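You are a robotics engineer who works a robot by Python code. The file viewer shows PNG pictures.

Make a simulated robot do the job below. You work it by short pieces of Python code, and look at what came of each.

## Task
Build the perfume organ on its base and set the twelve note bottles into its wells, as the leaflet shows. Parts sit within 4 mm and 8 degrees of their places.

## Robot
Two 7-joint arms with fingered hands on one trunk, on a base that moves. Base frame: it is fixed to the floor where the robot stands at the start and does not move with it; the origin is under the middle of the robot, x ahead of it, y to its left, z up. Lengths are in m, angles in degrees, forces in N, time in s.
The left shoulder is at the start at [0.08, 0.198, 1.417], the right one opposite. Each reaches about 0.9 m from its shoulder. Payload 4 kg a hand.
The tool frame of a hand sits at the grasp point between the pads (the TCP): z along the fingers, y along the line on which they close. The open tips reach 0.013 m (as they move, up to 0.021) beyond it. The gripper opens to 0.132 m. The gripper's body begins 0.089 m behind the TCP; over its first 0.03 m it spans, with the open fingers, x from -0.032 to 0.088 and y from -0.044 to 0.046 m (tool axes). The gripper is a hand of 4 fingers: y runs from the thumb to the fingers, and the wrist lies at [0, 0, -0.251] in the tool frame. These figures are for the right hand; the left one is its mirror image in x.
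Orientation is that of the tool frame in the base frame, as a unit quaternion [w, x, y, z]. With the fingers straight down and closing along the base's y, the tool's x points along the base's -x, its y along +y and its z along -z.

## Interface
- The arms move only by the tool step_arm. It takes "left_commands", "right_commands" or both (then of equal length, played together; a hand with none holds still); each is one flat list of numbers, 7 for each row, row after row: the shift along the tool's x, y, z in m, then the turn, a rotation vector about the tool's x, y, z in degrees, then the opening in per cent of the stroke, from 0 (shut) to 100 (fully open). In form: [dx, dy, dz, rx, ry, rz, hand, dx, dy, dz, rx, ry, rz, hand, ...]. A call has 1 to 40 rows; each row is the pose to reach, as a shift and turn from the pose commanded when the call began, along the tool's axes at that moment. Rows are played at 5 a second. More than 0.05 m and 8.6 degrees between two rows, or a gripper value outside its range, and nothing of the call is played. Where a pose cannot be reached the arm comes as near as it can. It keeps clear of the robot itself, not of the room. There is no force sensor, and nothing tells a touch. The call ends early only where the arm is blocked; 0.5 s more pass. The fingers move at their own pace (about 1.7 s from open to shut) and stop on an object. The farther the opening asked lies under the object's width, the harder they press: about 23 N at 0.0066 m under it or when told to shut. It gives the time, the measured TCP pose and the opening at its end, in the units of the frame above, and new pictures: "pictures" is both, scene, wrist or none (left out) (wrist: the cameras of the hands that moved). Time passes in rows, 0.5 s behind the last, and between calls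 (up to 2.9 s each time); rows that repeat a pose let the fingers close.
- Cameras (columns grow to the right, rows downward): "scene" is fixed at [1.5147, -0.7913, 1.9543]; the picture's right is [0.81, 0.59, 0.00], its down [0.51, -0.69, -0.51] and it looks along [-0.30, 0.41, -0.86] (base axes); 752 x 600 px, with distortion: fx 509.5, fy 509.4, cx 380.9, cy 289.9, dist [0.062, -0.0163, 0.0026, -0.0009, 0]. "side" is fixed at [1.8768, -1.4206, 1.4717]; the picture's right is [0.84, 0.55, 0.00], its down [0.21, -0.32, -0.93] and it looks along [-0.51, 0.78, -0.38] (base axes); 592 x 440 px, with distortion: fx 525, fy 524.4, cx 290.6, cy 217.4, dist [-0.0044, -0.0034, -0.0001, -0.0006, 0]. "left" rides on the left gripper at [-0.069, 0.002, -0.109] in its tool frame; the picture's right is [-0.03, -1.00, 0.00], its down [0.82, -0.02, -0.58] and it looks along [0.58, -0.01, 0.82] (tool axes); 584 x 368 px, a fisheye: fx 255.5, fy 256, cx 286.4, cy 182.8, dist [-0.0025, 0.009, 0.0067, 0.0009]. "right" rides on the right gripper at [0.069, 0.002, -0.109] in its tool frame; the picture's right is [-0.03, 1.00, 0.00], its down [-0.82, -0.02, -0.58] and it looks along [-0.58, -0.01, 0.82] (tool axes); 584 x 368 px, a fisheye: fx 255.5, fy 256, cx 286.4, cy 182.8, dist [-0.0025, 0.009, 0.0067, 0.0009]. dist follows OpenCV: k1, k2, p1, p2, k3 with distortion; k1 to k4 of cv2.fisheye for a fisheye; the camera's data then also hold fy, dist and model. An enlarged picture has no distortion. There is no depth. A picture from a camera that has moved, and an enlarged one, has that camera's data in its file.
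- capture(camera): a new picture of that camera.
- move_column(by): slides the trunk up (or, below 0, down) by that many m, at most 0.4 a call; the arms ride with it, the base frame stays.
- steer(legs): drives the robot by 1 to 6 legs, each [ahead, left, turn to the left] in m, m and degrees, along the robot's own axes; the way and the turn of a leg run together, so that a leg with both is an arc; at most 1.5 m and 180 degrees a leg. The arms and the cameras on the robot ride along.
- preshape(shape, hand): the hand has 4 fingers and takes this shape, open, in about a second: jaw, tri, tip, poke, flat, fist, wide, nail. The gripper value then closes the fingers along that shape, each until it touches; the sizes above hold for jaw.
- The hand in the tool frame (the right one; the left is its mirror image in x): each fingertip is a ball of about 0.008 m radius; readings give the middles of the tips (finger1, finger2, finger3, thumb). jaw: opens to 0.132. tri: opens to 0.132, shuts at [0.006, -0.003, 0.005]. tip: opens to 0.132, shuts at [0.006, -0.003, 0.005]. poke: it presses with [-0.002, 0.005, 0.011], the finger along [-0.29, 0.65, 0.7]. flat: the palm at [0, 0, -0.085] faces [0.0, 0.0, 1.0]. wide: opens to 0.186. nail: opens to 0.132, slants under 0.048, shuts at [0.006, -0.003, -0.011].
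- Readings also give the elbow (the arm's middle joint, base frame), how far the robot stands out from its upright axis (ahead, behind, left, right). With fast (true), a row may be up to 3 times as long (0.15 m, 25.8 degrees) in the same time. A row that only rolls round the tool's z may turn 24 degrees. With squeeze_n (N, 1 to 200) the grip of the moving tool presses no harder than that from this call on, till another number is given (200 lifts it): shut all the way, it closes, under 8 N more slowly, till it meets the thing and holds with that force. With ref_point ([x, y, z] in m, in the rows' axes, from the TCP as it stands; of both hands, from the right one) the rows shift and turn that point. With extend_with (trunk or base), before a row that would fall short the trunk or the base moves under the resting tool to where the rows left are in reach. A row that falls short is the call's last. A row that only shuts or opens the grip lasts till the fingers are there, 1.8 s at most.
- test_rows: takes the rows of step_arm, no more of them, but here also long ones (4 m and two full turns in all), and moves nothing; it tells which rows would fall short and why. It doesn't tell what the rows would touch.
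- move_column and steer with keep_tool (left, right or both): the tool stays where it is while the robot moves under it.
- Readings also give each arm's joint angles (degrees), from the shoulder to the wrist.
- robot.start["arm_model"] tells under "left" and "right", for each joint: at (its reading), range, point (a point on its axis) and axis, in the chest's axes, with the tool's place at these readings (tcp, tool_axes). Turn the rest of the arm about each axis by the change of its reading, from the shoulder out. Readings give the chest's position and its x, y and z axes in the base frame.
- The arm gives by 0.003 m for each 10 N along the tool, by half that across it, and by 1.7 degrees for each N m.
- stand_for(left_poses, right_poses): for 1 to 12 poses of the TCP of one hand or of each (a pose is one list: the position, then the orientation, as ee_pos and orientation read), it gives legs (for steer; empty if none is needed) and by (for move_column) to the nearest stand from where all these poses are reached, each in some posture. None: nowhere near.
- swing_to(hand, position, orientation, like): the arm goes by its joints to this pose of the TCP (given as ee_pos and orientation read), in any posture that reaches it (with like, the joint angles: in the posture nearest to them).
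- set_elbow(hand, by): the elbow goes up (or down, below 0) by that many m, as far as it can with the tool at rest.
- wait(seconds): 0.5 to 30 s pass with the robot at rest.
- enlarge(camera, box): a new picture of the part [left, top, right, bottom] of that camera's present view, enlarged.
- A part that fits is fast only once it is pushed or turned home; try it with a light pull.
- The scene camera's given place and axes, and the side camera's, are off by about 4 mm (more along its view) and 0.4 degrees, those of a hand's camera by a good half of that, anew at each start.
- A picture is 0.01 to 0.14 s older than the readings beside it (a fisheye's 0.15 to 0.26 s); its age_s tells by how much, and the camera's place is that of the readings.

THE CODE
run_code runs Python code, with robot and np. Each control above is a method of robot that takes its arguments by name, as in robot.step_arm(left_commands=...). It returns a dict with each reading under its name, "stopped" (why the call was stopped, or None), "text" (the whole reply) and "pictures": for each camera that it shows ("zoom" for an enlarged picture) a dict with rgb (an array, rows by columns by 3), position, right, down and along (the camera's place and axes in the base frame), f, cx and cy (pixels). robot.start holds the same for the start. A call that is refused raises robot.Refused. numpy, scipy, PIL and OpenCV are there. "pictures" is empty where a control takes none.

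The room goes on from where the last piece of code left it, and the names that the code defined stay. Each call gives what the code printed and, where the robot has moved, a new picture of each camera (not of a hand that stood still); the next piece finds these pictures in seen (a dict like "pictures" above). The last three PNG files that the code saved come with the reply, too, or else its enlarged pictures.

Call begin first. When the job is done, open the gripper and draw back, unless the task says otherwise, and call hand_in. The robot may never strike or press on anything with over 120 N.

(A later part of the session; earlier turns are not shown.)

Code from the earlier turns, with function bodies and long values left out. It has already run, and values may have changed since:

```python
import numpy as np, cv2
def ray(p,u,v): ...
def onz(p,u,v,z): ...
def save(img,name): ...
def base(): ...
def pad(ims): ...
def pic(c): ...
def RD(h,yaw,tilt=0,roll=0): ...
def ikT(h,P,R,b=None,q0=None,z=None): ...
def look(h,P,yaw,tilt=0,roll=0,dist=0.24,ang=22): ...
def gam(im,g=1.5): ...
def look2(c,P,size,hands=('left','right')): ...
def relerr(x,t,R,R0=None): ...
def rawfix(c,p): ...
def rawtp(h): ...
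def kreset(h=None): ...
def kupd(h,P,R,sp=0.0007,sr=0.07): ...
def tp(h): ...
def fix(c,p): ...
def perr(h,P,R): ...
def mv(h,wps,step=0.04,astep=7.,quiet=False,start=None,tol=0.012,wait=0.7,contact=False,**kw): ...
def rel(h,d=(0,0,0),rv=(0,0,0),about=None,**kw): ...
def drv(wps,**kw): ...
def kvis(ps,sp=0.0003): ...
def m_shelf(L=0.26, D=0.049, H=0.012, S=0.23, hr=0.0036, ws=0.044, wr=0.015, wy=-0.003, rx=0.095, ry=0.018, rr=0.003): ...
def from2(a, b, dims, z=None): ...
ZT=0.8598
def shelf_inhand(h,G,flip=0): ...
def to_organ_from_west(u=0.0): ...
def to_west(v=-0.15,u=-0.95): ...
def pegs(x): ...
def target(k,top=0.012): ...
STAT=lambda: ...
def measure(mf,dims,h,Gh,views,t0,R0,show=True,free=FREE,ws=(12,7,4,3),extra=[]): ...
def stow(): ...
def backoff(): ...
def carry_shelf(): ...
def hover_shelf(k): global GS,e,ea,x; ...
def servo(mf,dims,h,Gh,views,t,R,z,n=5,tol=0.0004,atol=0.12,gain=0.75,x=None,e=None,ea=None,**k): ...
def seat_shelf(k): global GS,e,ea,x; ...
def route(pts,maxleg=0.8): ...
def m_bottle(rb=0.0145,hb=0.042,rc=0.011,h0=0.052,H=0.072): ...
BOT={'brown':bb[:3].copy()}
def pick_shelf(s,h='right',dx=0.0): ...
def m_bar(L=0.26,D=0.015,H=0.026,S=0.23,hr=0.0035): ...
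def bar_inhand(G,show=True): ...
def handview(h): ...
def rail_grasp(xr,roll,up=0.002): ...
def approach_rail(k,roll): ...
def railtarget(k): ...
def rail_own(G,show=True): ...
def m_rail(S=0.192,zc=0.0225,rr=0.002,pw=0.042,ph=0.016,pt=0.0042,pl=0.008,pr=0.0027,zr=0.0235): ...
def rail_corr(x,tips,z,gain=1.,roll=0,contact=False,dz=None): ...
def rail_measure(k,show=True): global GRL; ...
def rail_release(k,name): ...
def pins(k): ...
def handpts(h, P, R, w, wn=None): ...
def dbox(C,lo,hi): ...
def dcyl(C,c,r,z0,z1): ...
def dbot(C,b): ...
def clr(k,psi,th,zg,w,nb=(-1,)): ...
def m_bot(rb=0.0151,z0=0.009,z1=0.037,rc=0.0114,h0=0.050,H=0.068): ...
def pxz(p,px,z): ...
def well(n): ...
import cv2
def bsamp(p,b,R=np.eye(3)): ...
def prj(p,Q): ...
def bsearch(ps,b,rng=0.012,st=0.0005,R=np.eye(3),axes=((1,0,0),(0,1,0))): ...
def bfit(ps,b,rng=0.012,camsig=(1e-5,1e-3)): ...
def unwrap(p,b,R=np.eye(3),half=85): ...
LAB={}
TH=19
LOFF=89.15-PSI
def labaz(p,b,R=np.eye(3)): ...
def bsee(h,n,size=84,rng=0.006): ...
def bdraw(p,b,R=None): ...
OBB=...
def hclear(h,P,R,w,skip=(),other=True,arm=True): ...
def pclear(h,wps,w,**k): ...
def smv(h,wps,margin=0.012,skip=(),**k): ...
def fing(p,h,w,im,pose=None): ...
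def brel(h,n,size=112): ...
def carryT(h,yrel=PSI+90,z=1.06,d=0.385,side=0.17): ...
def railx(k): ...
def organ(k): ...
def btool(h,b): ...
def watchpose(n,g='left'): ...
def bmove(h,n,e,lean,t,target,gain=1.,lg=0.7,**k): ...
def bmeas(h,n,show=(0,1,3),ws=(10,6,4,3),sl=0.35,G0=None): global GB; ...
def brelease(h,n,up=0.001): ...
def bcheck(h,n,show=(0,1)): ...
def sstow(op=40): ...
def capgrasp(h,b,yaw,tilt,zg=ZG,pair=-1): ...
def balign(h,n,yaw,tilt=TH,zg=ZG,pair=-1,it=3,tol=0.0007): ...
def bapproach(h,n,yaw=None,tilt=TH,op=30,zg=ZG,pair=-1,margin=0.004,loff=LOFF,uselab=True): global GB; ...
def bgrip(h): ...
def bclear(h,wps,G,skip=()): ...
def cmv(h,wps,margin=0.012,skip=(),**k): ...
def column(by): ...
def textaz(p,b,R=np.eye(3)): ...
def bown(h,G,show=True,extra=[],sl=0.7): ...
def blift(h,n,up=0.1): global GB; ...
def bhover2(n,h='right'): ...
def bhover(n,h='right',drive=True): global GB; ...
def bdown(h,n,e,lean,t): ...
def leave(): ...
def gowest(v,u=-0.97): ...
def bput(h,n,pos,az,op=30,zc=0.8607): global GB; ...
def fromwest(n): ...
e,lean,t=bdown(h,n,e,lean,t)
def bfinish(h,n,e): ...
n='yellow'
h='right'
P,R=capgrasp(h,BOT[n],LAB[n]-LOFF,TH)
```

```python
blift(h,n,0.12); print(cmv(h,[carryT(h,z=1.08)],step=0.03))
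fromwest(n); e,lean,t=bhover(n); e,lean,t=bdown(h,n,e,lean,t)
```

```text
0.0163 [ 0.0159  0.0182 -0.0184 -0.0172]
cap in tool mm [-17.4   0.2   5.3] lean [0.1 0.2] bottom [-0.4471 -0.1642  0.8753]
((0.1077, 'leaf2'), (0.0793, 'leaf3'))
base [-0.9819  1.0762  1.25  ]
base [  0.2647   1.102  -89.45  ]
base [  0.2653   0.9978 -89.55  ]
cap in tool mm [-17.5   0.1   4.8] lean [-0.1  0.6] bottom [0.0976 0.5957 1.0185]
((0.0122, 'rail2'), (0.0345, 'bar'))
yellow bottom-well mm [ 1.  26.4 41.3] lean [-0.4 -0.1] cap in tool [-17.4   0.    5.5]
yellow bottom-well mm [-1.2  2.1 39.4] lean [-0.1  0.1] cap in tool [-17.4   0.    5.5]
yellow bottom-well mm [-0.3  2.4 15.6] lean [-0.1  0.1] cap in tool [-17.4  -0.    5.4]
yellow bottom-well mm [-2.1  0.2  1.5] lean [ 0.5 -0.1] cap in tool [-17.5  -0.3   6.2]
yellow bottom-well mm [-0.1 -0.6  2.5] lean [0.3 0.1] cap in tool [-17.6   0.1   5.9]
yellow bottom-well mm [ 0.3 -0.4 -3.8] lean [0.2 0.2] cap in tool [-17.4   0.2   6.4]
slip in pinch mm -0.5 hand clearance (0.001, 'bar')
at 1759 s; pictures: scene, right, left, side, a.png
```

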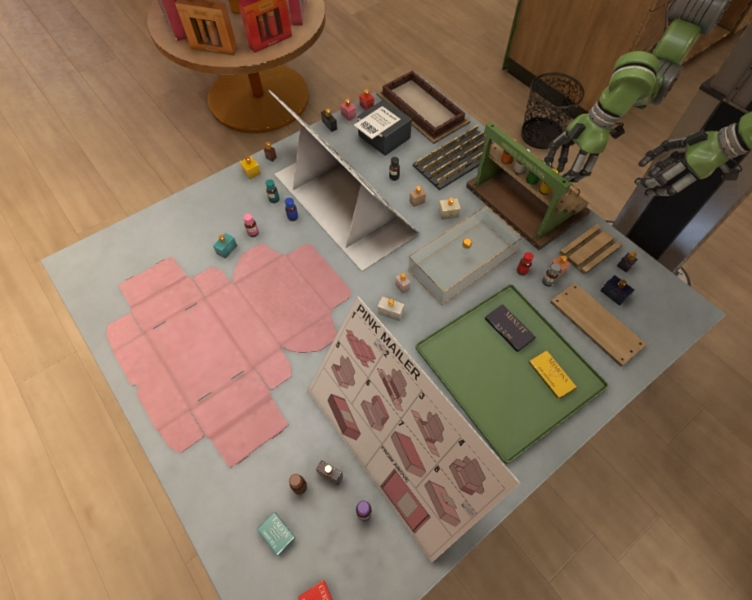

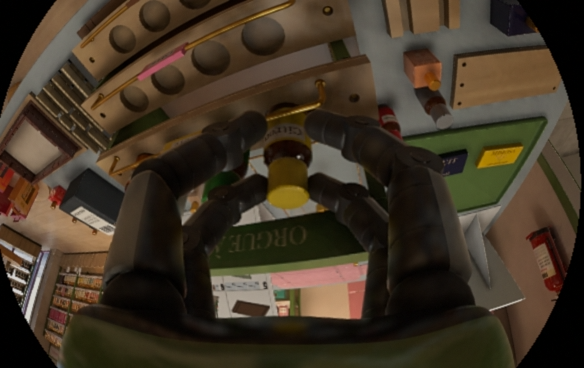

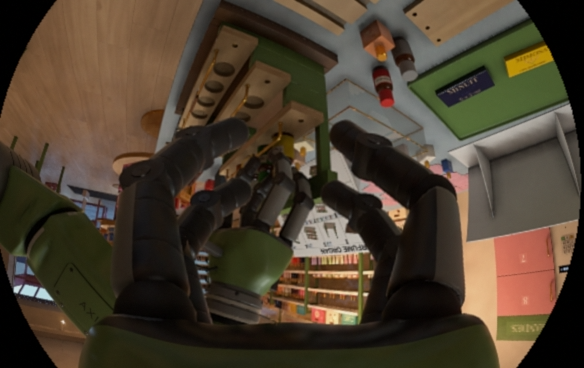

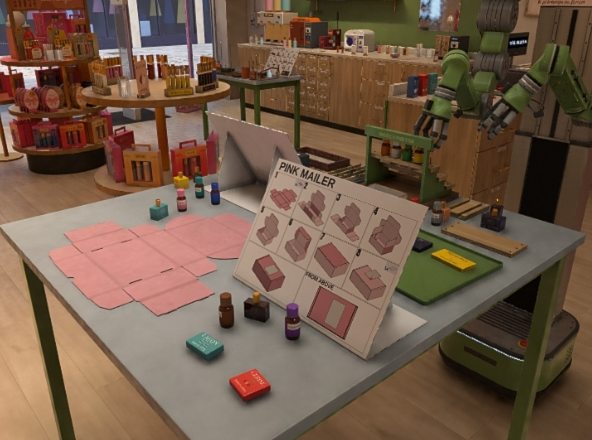

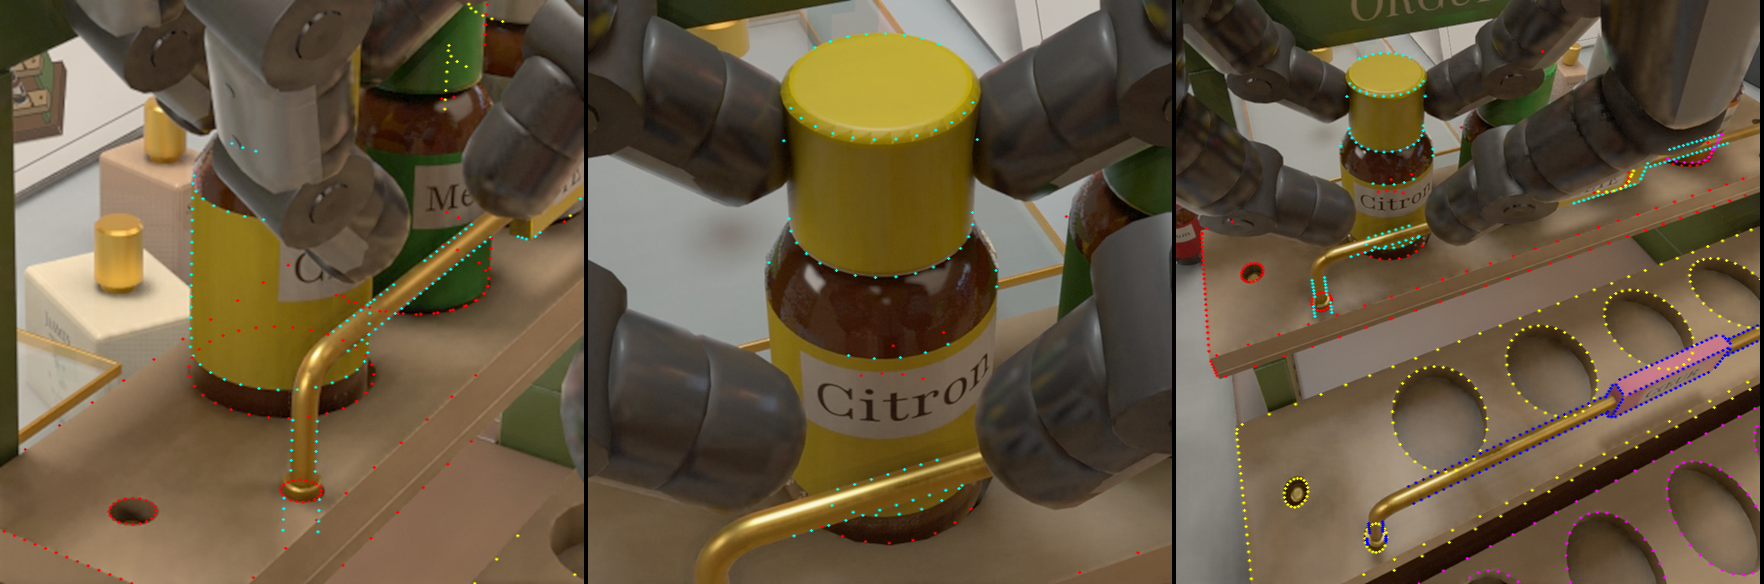

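```python
bfinish(h,n,e)
```

```text
opening 0.0275
yellow bottom-well mm [ 0.4  0.9 -7.8] lean [-0.4 -0.1] label 86.1 (148)
at 1769 s; pictures: scene, right, side, a.png
```

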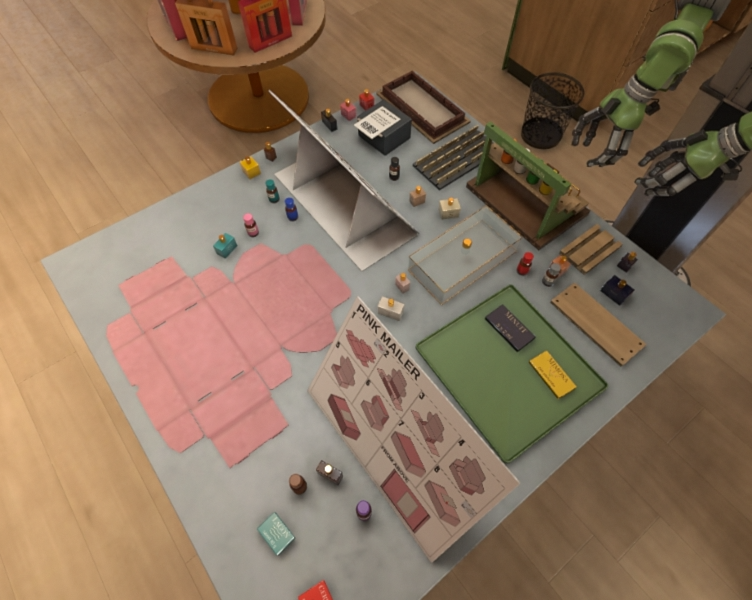

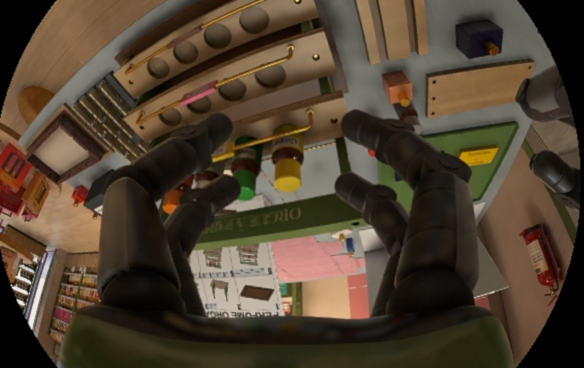

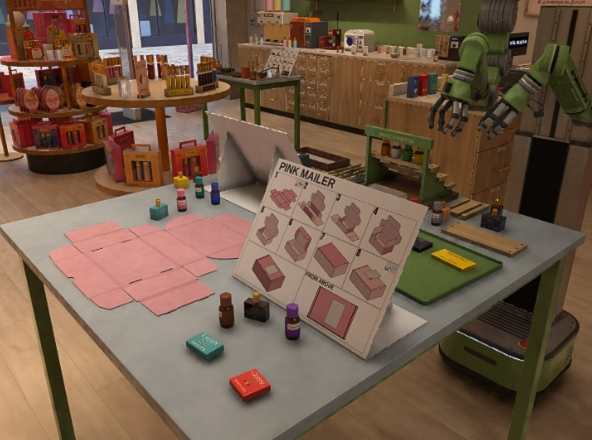

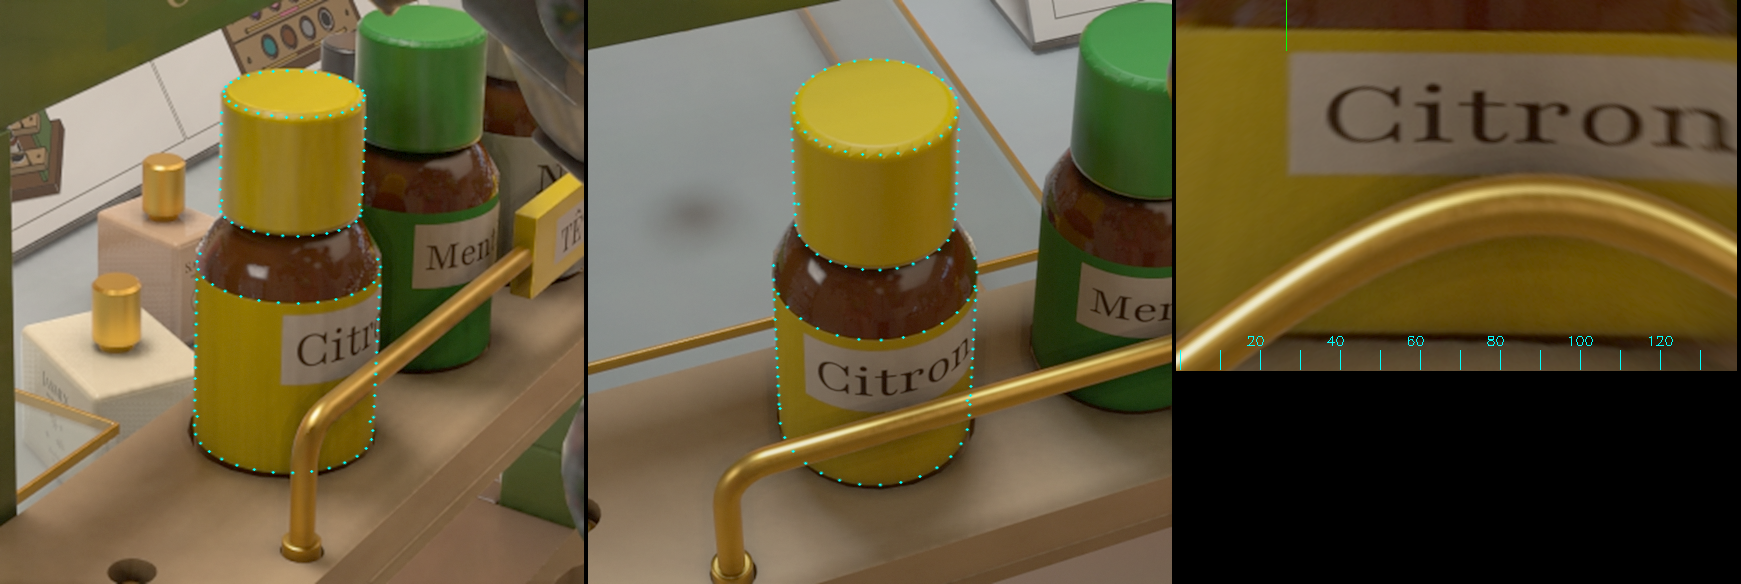

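```python
leave()
route([(0.44,0.99,-90)])
P,R=look('right',np.array([0.235,0.33,0.89]),-125,tilt=22,dist=0.3,ang=10); print(P,smv('right',[([0.3,0.55,1.1],R,50),(P,R)]))
ims=[]
for n_ in ('red','grey'):
    p=bsee('right',n_,66,rng=0.012); a,sc,im=labaz(p,BOT[n_]); print('  label %.1f (%.0f)'%(a,sc)); ims.append(im)
p=look2('right',np.array([0.24,0.36,0.89]),150)
save(pad([gam(p['rgb'])[::-1,::-1]]+ims),'a.png'); pov=p
```

```text
base [  0.4412   0.991  -89.35  ]
[0.2663 0.3776 1.0689] (0.023, 'bar')
red at [0.2075 0.3168 0.8598] moved mm [ 0.5 -0.2] score 0.59
  label 54.6 (150)
grey at [0.2701 0.3429 0.8598] moved mm [ 1.1 -0.1] score 0.51
  label 29.7 (13)
at 1783 s; pictures: scene, right, left, side, a.png
```

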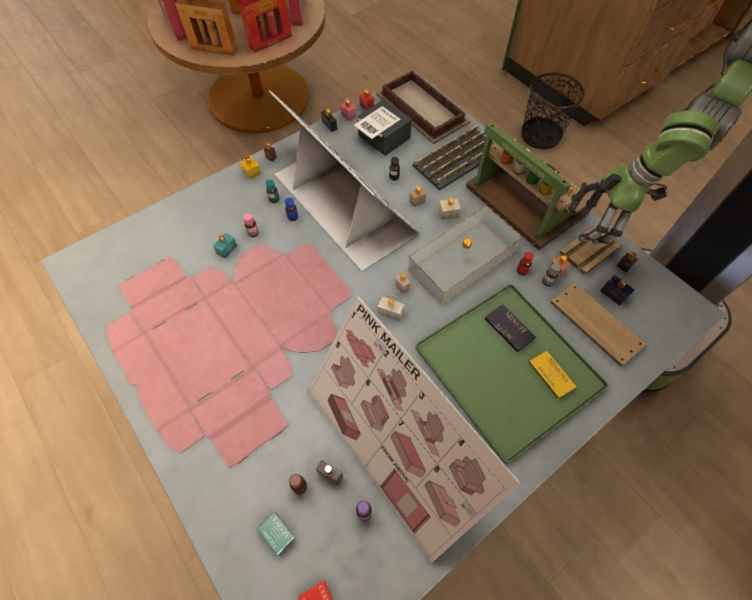

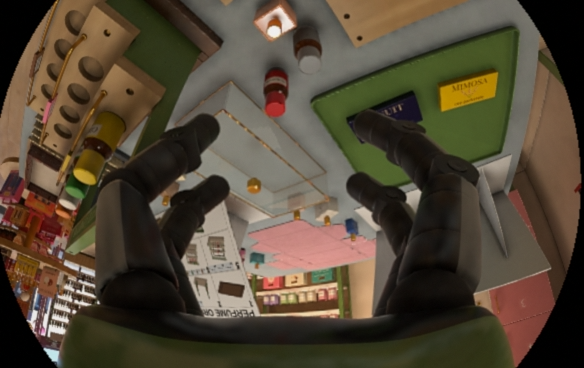

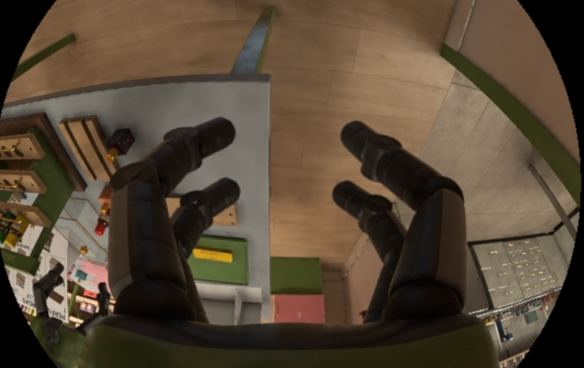

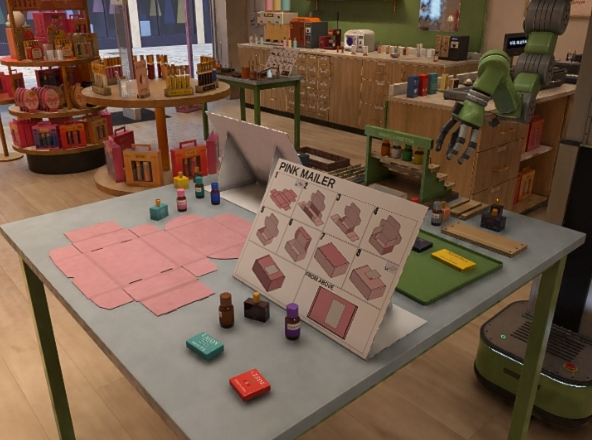

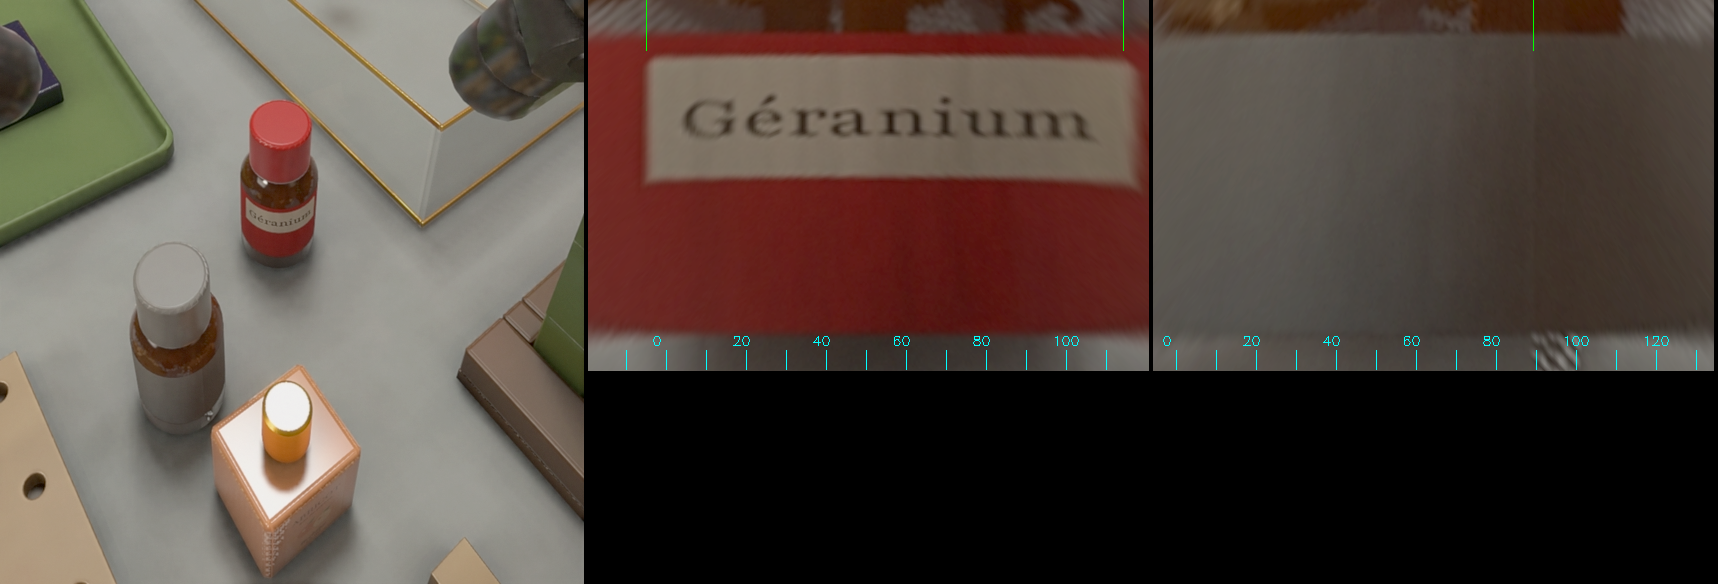

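```python
LAB['red']=55.
print(onz(pov,583-288,583-405,ZT+0.06),onz(pov,583-424,583-222,ZT),onz(pov,583-442,583-127,ZT+0.045),onz(pov,583-442,583-127,ZT+0.05))
for yw in range(-150,-99,5):
    P,R=capgrasp('right',BOT['red'],yw,TH); print(yw,'place yaw',89.15-(55-yw),[min(hclear('right',P+[0,0,dz],R,w_,skip=('red','table'),other=False) for dz in (0,0.02,0.05,0.08,0.12)) for w_ in (0.033,0.04)],ikT('right',P,R)[1:])
```

```text
[0.2615 0.3889 0.9198] [0.1539 0.3491 0.8598] [0.1435 0.3419 0.9048] [0.1474 0.3444 0.9098]
-150 place yaw -115.85 [(0.0141, 'grey'), (0.0137, 'perf13')] (np.float64(0.0), np.float64(0.0))
-145 place yaw -110.85 [(0.0111, 'grey'), (0.0123, 'grey')] (np.float64(0.0), np.float64(0.0))
-140 place yaw -105.85 [(0.0084, 'grey'), (0.0091, 'grey')] (np.float64(0.0), np.float64(0.0))
-135 place yaw -100.85 [(0.0045, 'grey'), (0.0062, 'grey')] (np.float64(0.0), np.float64(0.0))
-130 place yaw -95.85 [(-0.0002, 'grey'), (0.0014, 'grey')] (np.float64(0.0), np.float64(0.0))
-125 place yaw -90.85 [(-0.0046, 'grey'), (-0.0035, 'grey')] (np.float64(0.0), np.float64(0.0))
-120 place yaw -85.85 [(-0.0083, 'grey'), (-0.0082, 'grey')] (np.float64(0.0), np.float64(0.0))
-115 place yaw -80.85 [(-0.0107, 'grey'), (-0.0111, 'grey')] (np.float64(0.0), np.float64(0.0))
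-110 place yaw -75.85 [(-0.0107, 'grey'), (-0.0111, 'grey')] (np.float64(0.0), np.float64(0.0))
-105 place yaw -70.85 [(-0.0083, 'grey'), (-0.0111, 'grey')] (np.float64(0.0), np.float64(0.0))
-100 place yaw -65.85 [(-0.0056, 'bar'), (-0.008, 'grey')] (np.float64(0.0), np.float64(0.0))
at 1783 s; pictures: none, as the robot has not moved
```

```python
OBB['glass']=((-0.005,0.095,ZT),(0.157,0.352,0.912)); n='red'
P,R=capgrasp(h,BOT[n],LAB[n]-LOFF,TH); smv(h,[(P+[0.01,0.01,0.1],R,30)])
b=bapproach(h,n)
```

```text
red at [0.2067 0.318  0.8598] moved mm [-0.8  1.2] score 0.53
label 54.1 (204), was 55.0
(0.0146, 'grey')
(0.0113, 'grey')
b [0.2078 0.317  0.8604] 0.59 grasp err mm (tool) [-0.1 -0.8 -1.1]
b [0.2077 0.3173 0.8607] 0.58 grasp err mm (tool) [-0.3  0.2 -0.1]
at 1792 s; pictures: scene, right, side, a.png
```

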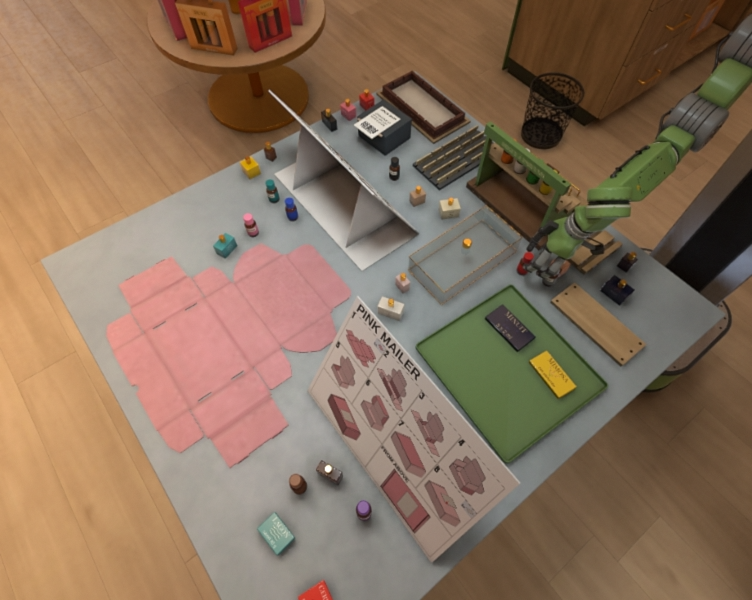

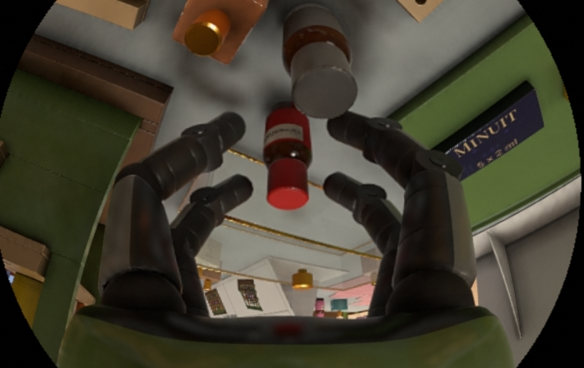

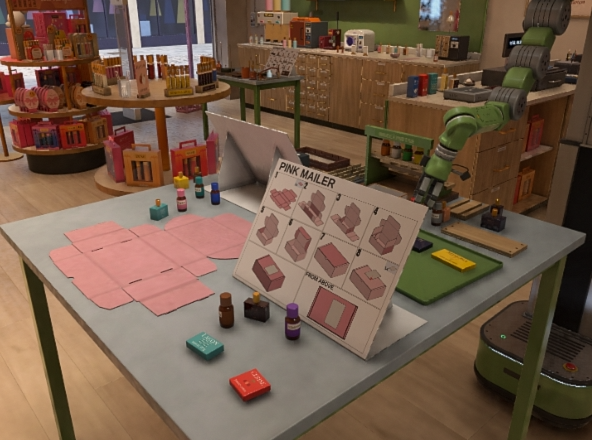

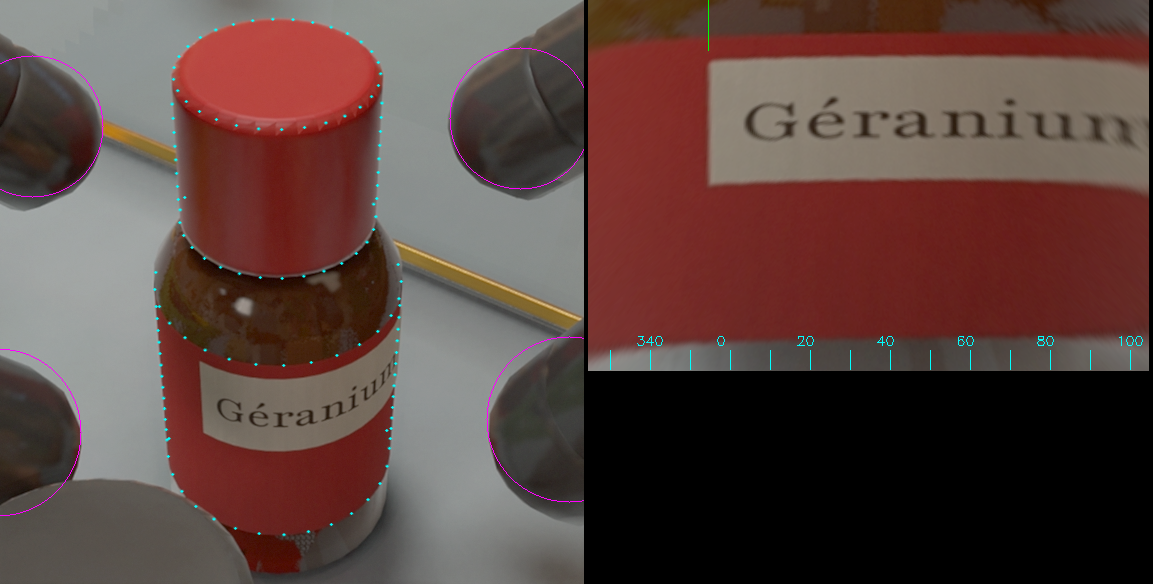

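```python
blift(h,n,0.11); P,R=tp(h)
print(cmv(h,[([0.30,0.38,1.07],R),([0.30,0.52,1.08],RD(h,-120,TH)),carryT(h,z=1.08)],step=0.03))
route([(0.44,1.07,-90)])
e,lean,t=bhover(n); e,lean,t=bdown(h,n,e,lean,t)
```

```text
0.0179 [ 0.0168  0.0179 -0.0174 -0.0155]
cap in tool mm [-17.1   0.    5.6] lean [ 0.6 -0.7] bottom [0.207  0.3183 0.875 ]
((0.0528, 'grey'), (0.0366, 'bar'))
base [  0.4416   1.0718 -89.25  ]
base [  0.1383   1.0539 -90.35  ]
cap in tool mm [-17.1   0.1   5.8] lean [0.9 0.1] bottom [-0.0458  0.6537  1.0178]
((0.0127, 'rail1'), (0.0453, 'hand'))
red bottom-well mm [ 0.5 30.5 43.7] lean [-0.   0.3] cap in tool [-16.9   0.1   5.5]
red bottom-well mm [-1.   0.3 38.3] lean [-0.   0.1] cap in tool [-16.9   0.1   5.6]
red bottom-well mm [-0.2 -0.  13.9] lean [-0.1  0.3] cap in tool [-16.9  -0.1   5.4]
red bottom-well mm [-0.2  1.   3.9] lean [-0.3  0.2] cap in tool [-16.8  -0.1   5.4]
red bottom-well mm [0.3 0.6 2. ] lean [-0.3  0.3] cap in tool [-16.9   0.    5.4]
red bottom-well mm [-0.6  0.4  2.2] lean [-0.2  0.2] cap in tool [-16.8  -0.    5.3]
red bottom-well mm [-0.6  0.4  2.2] lean [-0.2  0.2] cap in tool [-16.8   0.    5.3]
red bottom-well mm [0.1 0.  2.2] lean [-0.2  0.2] cap in tool [-16.8   0.    5.3]
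red bottom-well mm [ 0.5 -0.1 -3.8] lean [-0.2  0.2] cap in tool [-16.5   0.5   5.7]
slip in pinch mm -0.3 hand clearance (0.0113, 'rail2')
at 1840 s; pictures: scene, right, left, side, a.png
```

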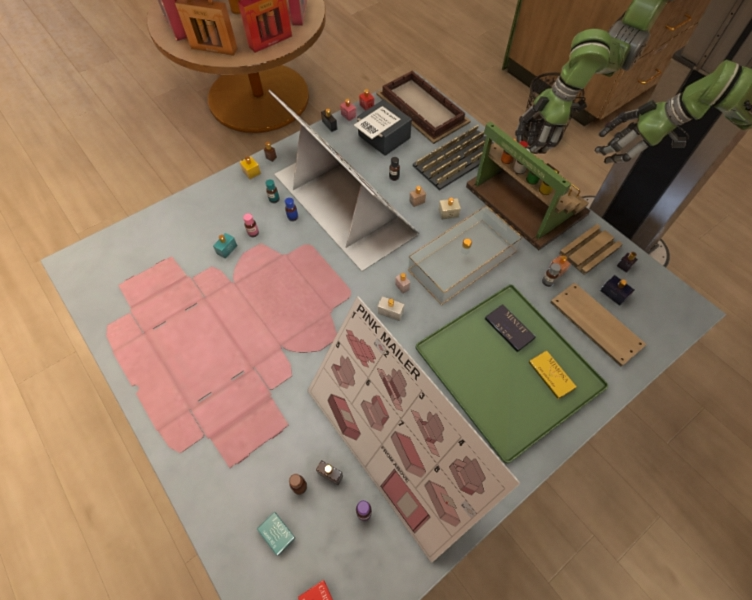

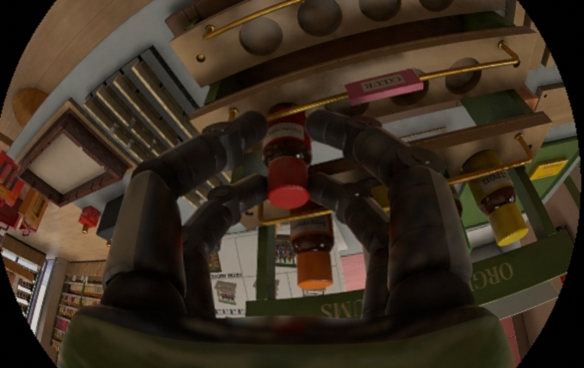

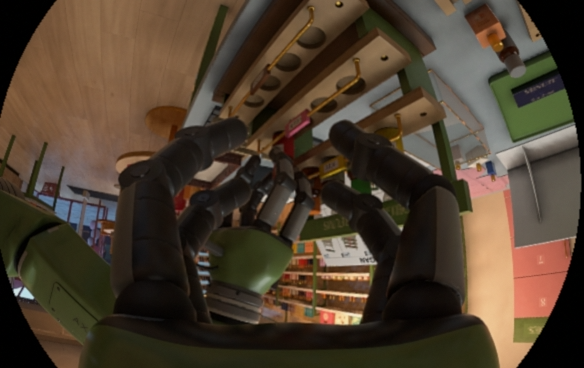

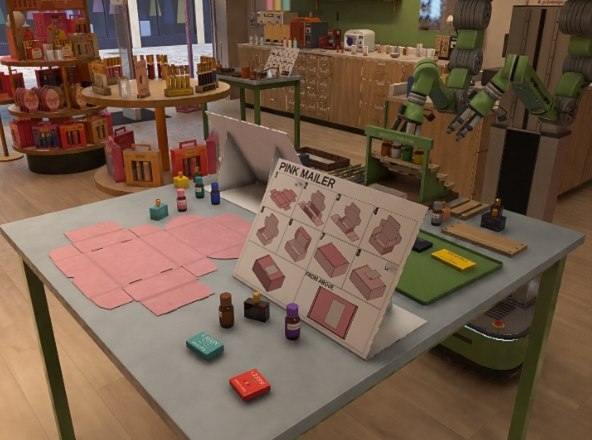

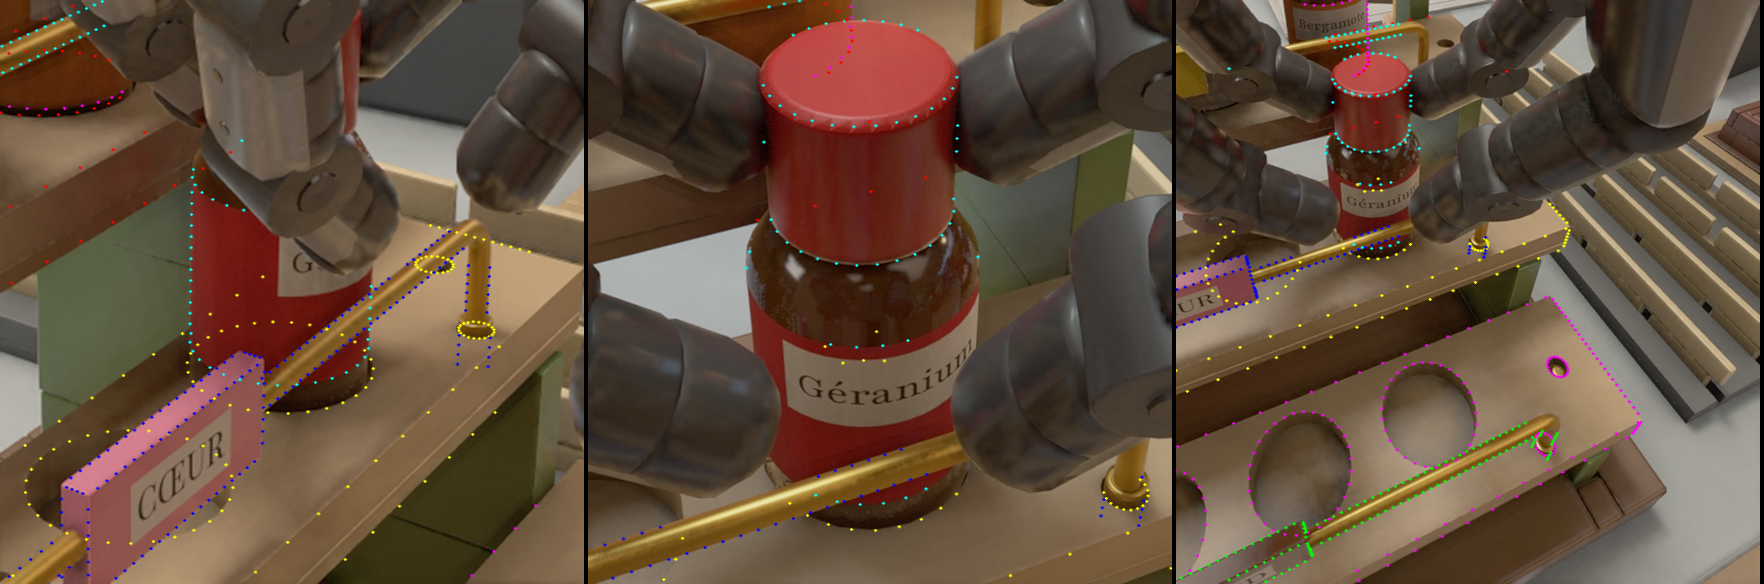

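```python
bfinish(h,n,e)
import shutil; shutil.copy('a.png','r.png')
leave(); gowest(-0.03,-0.93)
P,R=look('right',np.array([-0.33,-0.03,0.92]),70,tilt=30,dist=0.33,ang=20); print(P,smv('right',[([-0.48,-0.2,1.07],RD('right',35,22),60),(P,R)]))
for n_ in ('blue','teal','pink'): bsee('right',n_,60)
pA=look2('right',np.array([-0.33,0.02,0.96]),300); save(gam(pA['rgb'])[::-1,::-1],'a.png')
```

```text
opening 0.0282
red bottom-well mm [ 0.  -0.9 -7.5] lean [-0.   0.1] label 86.1 (213)
base [ -0.9685   1.0831 -91.55  ]
base [-0.9715 -0.0267 -0.35  ]
base [-0.9297 -0.0283 -0.85  ]
[-0.3768 -0.1633  1.0715] (0.1022, 'leaf3')
blue at [-0.3029 -0.0391  0.8598] moved mm [2.1 1.2] score 0.59
teal at [-0.3885 -0.0441  0.8598] moved mm [1.5 1.1] score 0.59
pink at [-0.3237 -0.1519  0.8598] moved mm [1.7 0.4] score 0.56
at 1884 s; pictures: scene, right, left, side, r.png, a.png
```

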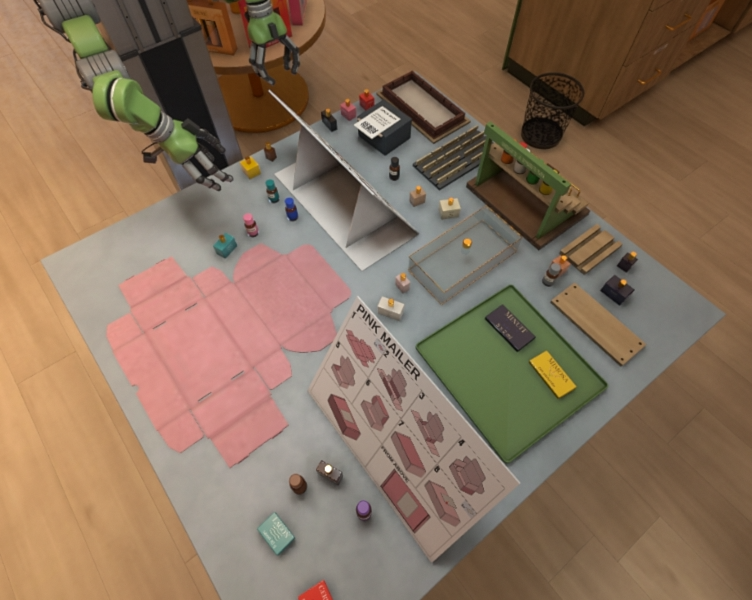

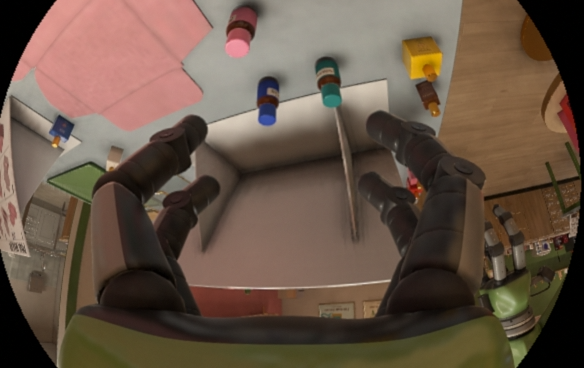

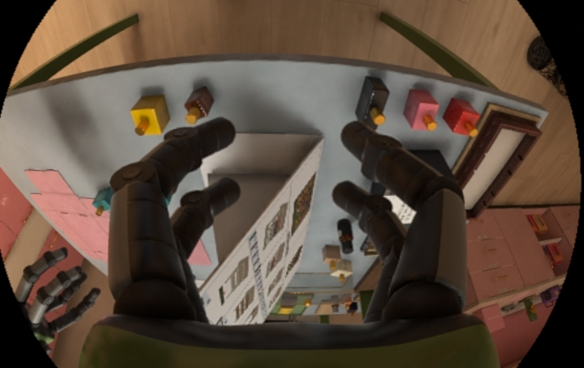

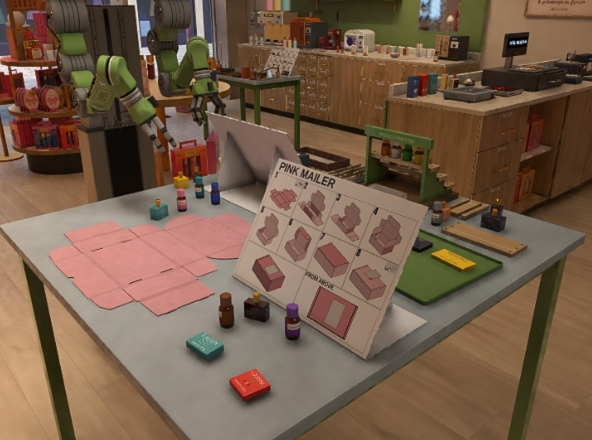

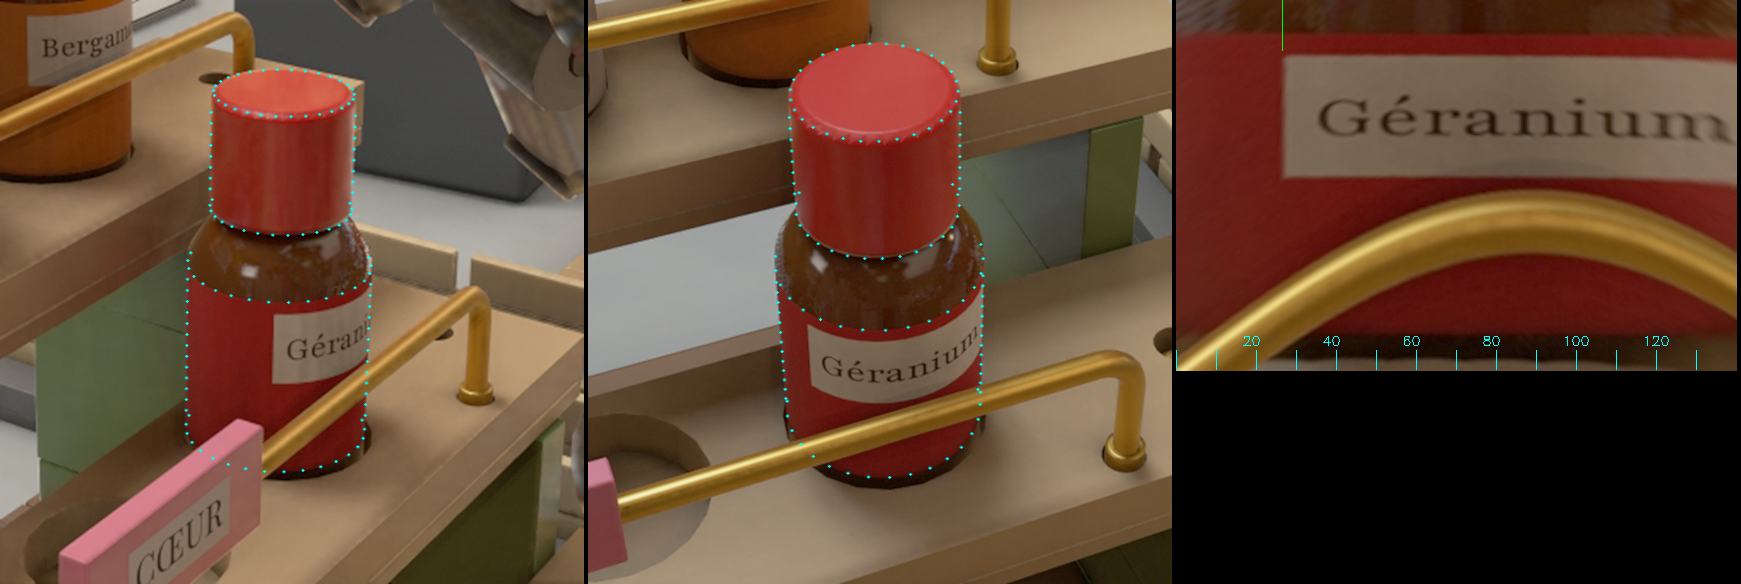

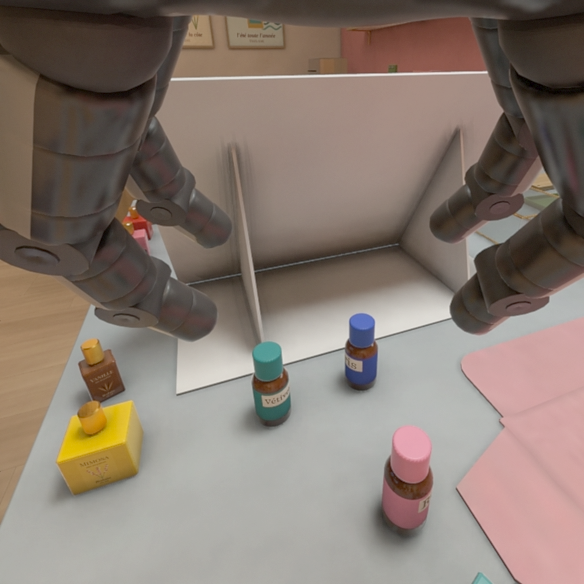

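```python
ps=pic('scene'); pl=look2('left',np.array([-0.46,0.08,1.05]),330,hands=('left',))
d=ray(pA,583-300,583-75); d=d[1] if isinstance(d,tuple) else d; o=pA['position']; print(o,d,[np.round(o+d*(v-o[1])/d[1],3) for v in (0.03,0.05,0.07)])
for z in (1.11,1.13,1.15): print(z,onz(ps,269,91,z))
print('prop foot',onz(pA,583-262,583-341,ZT+0.003),'plate corner',onz(pA,583-177,583-393,ZT+0.003))
d=ray(pA,583-232,583-146); d=d[1] if isinstance(d,tuple) else d; print('prop top',[np.round(o+d*(v-o[1])/d[1],3) for v in (0.06,0.08,0.1)])
im=np.ascontiguousarray(gam(pl['rgb']))
for P in ([-0.47,0.05,1.13],[-0.47,0.19,0.862],[-0.47,0.005,0.862],[-0.06,0.05,1.13]):
    u=prj(pl,np.array(P)); cv2.circle(im,(int(u[0]),int(u[1])),4,(0,255,0),1)
save(im[::-1,::-1],'a.png')
```

```text
[-0.4158 -0.2677  1.132 ] [ 0.2831  0.9589 -0.0198] [array([-0.328,  0.03 ,  1.126]), array([-0.322,  0.05 ,  1.125]), array([-0.316,  0.07 ,  1.125])]
1.11 [-0.4901  0.059   1.11  ]
1.13 [-0.4659  0.048   1.13  ]
1.15 [-0.4418  0.0371  1.15  ]
prop foot [-0.3809  0.0435  0.8628] plate corner [-0.4664  0.0048  0.8628]
prop top [array([-0.384,  0.06 ,  1.069]), array([-0.382,  0.08 ,  1.066]), array([-0.38 ,  0.1  ,  1.062])]
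at 1884 s; pictures: a.png
```

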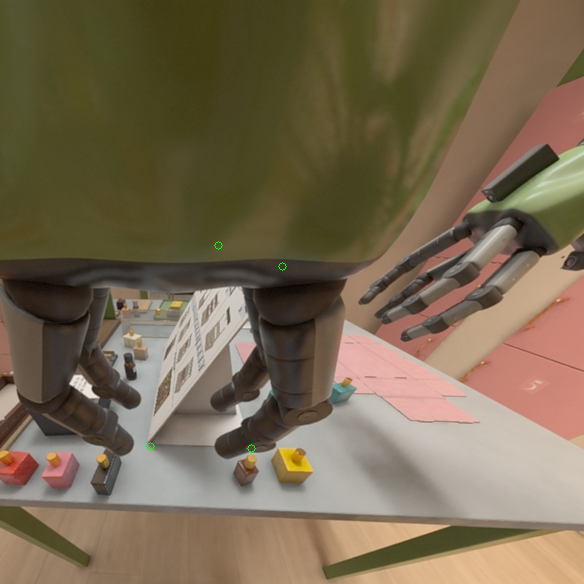

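```python
OBB.update(leaf1=((-0.475,0.14,ZT),(-0.055,0.20,0.93)),leaf2=((-0.475,0.105,0.93),(-0.055,0.165,1.0)),leaf3=((-0.475,0.07,1.0),(-0.055,0.13,1.07)),leaf4=((-0.475,0.04,1.07),(-0.055,0.095,1.135)),leaf0=((-0.475,0.0,ZT),(-0.055,0.2,0.866)))
for j,(u0,u1) in enumerate(((-0.39,-0.374),(-0.155,-0.13))):
    for i,(z0,z1,v0) in enumerate(((ZT,0.93,0.005),(0.93,1.0,0.03),(1.0,1.07,0.055))): OBB['prop%d%d'%(j,i)]=((u0,v0,z0),(u1,0.15,z1))
n='blue'
for yw in (-15,-9,0,20,40,60,80):
    P,R=capgrasp('right',BOT[n],yw,TH); print(yw,[hclear('right',P+[0,0,dz],R,0.038,skip=(n,'table','leaf0'),other=False) for dz in (0,0.05,0.09)],ikT('right',P,R))
```

```text
-15 [(-0.0032, 'prop01'), (0.0003, 'leaf4'), (-0.0021, 'leaf4')] (array([-26.,  22.,  14.,  62., 137., 100.,  99.]), np.float64(0.0), np.float64(0.0))
-9 [(0.0082, 'prop01'), (0.0119, 'leaf4'), (0.0107, 'leaf4')] (array([-25.,  20.,  15.,  63., 139.,  99.,  93.]), np.float64(0.0), np.float64(0.0))
0 [(0.0163, 'prop01'), (0.0167, 'prop01'), (0.0196, 'leaf4')] (array([-23.,  18.,  16.,  65., 143.,  98.,  83.]), np.float64(0.0), np.float64(0.0))
20 [(0.0143, 'prop00'), (0.0275, 'prop01'), (0.0274, 'leaf4')] (array([-19.,  16.,  18.,  65., 151.,  97.,  59.]), np.float64(0.0), np.float64(0.0))
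40 [(0.0077, 'teal'), (0.036, 'teal'), (0.0402, 'leaf4')] (array([-15.,  17.,  19.,  62., 158.,  98.,  35.]), np.float64(0.0), np.float64(0.0))
60 [(0.0078, 'teal'), (0.039, 'teal'), (0.0567, 'leaf4')] (array([-12.,  36., -12.,  75., 161., 104.,  10.]), np.float64(0.5), np.float64(0.5))
80 [(0.0229, 'teal'), (0.0482, 'teal'), (0.0684, 'prop01')] (array([-11.,  42., -12.,  65., 161., 108., -13.]), np.float64(3.2), np.float64(2.4))
at 1884 s; pictures: none, as the robot has not moved
```

```python
h='right'
P,R=capgrasp(h,BOT[n],12,TH); print(smv(h,[(P+[-0.03,-0.06,0.11],RD(h,30,TH),29),(P+[0,-0.005,0.06],R)]))
b=bapproach(h,n,12,op=29)
```

```text
(0.0161, 'prop01')
blue at [-0.3033 -0.0414  0.8598] moved mm [-0.4 -2.3] score 0.59
label -172.3 (98), was -169.8
(0.0207, 'prop00')
(0.0151, 'prop00')
b [-0.3039 -0.0413  0.8608] 0.58 grasp err mm (tool) [-0.5 -1.  -0.4]
b [-0.304  -0.0412  0.8611] 0.57 grasp err mm (tool) [ 0.3 -0.4  0.4]
at 1894 s; pictures: scene, right, side, a.png
```

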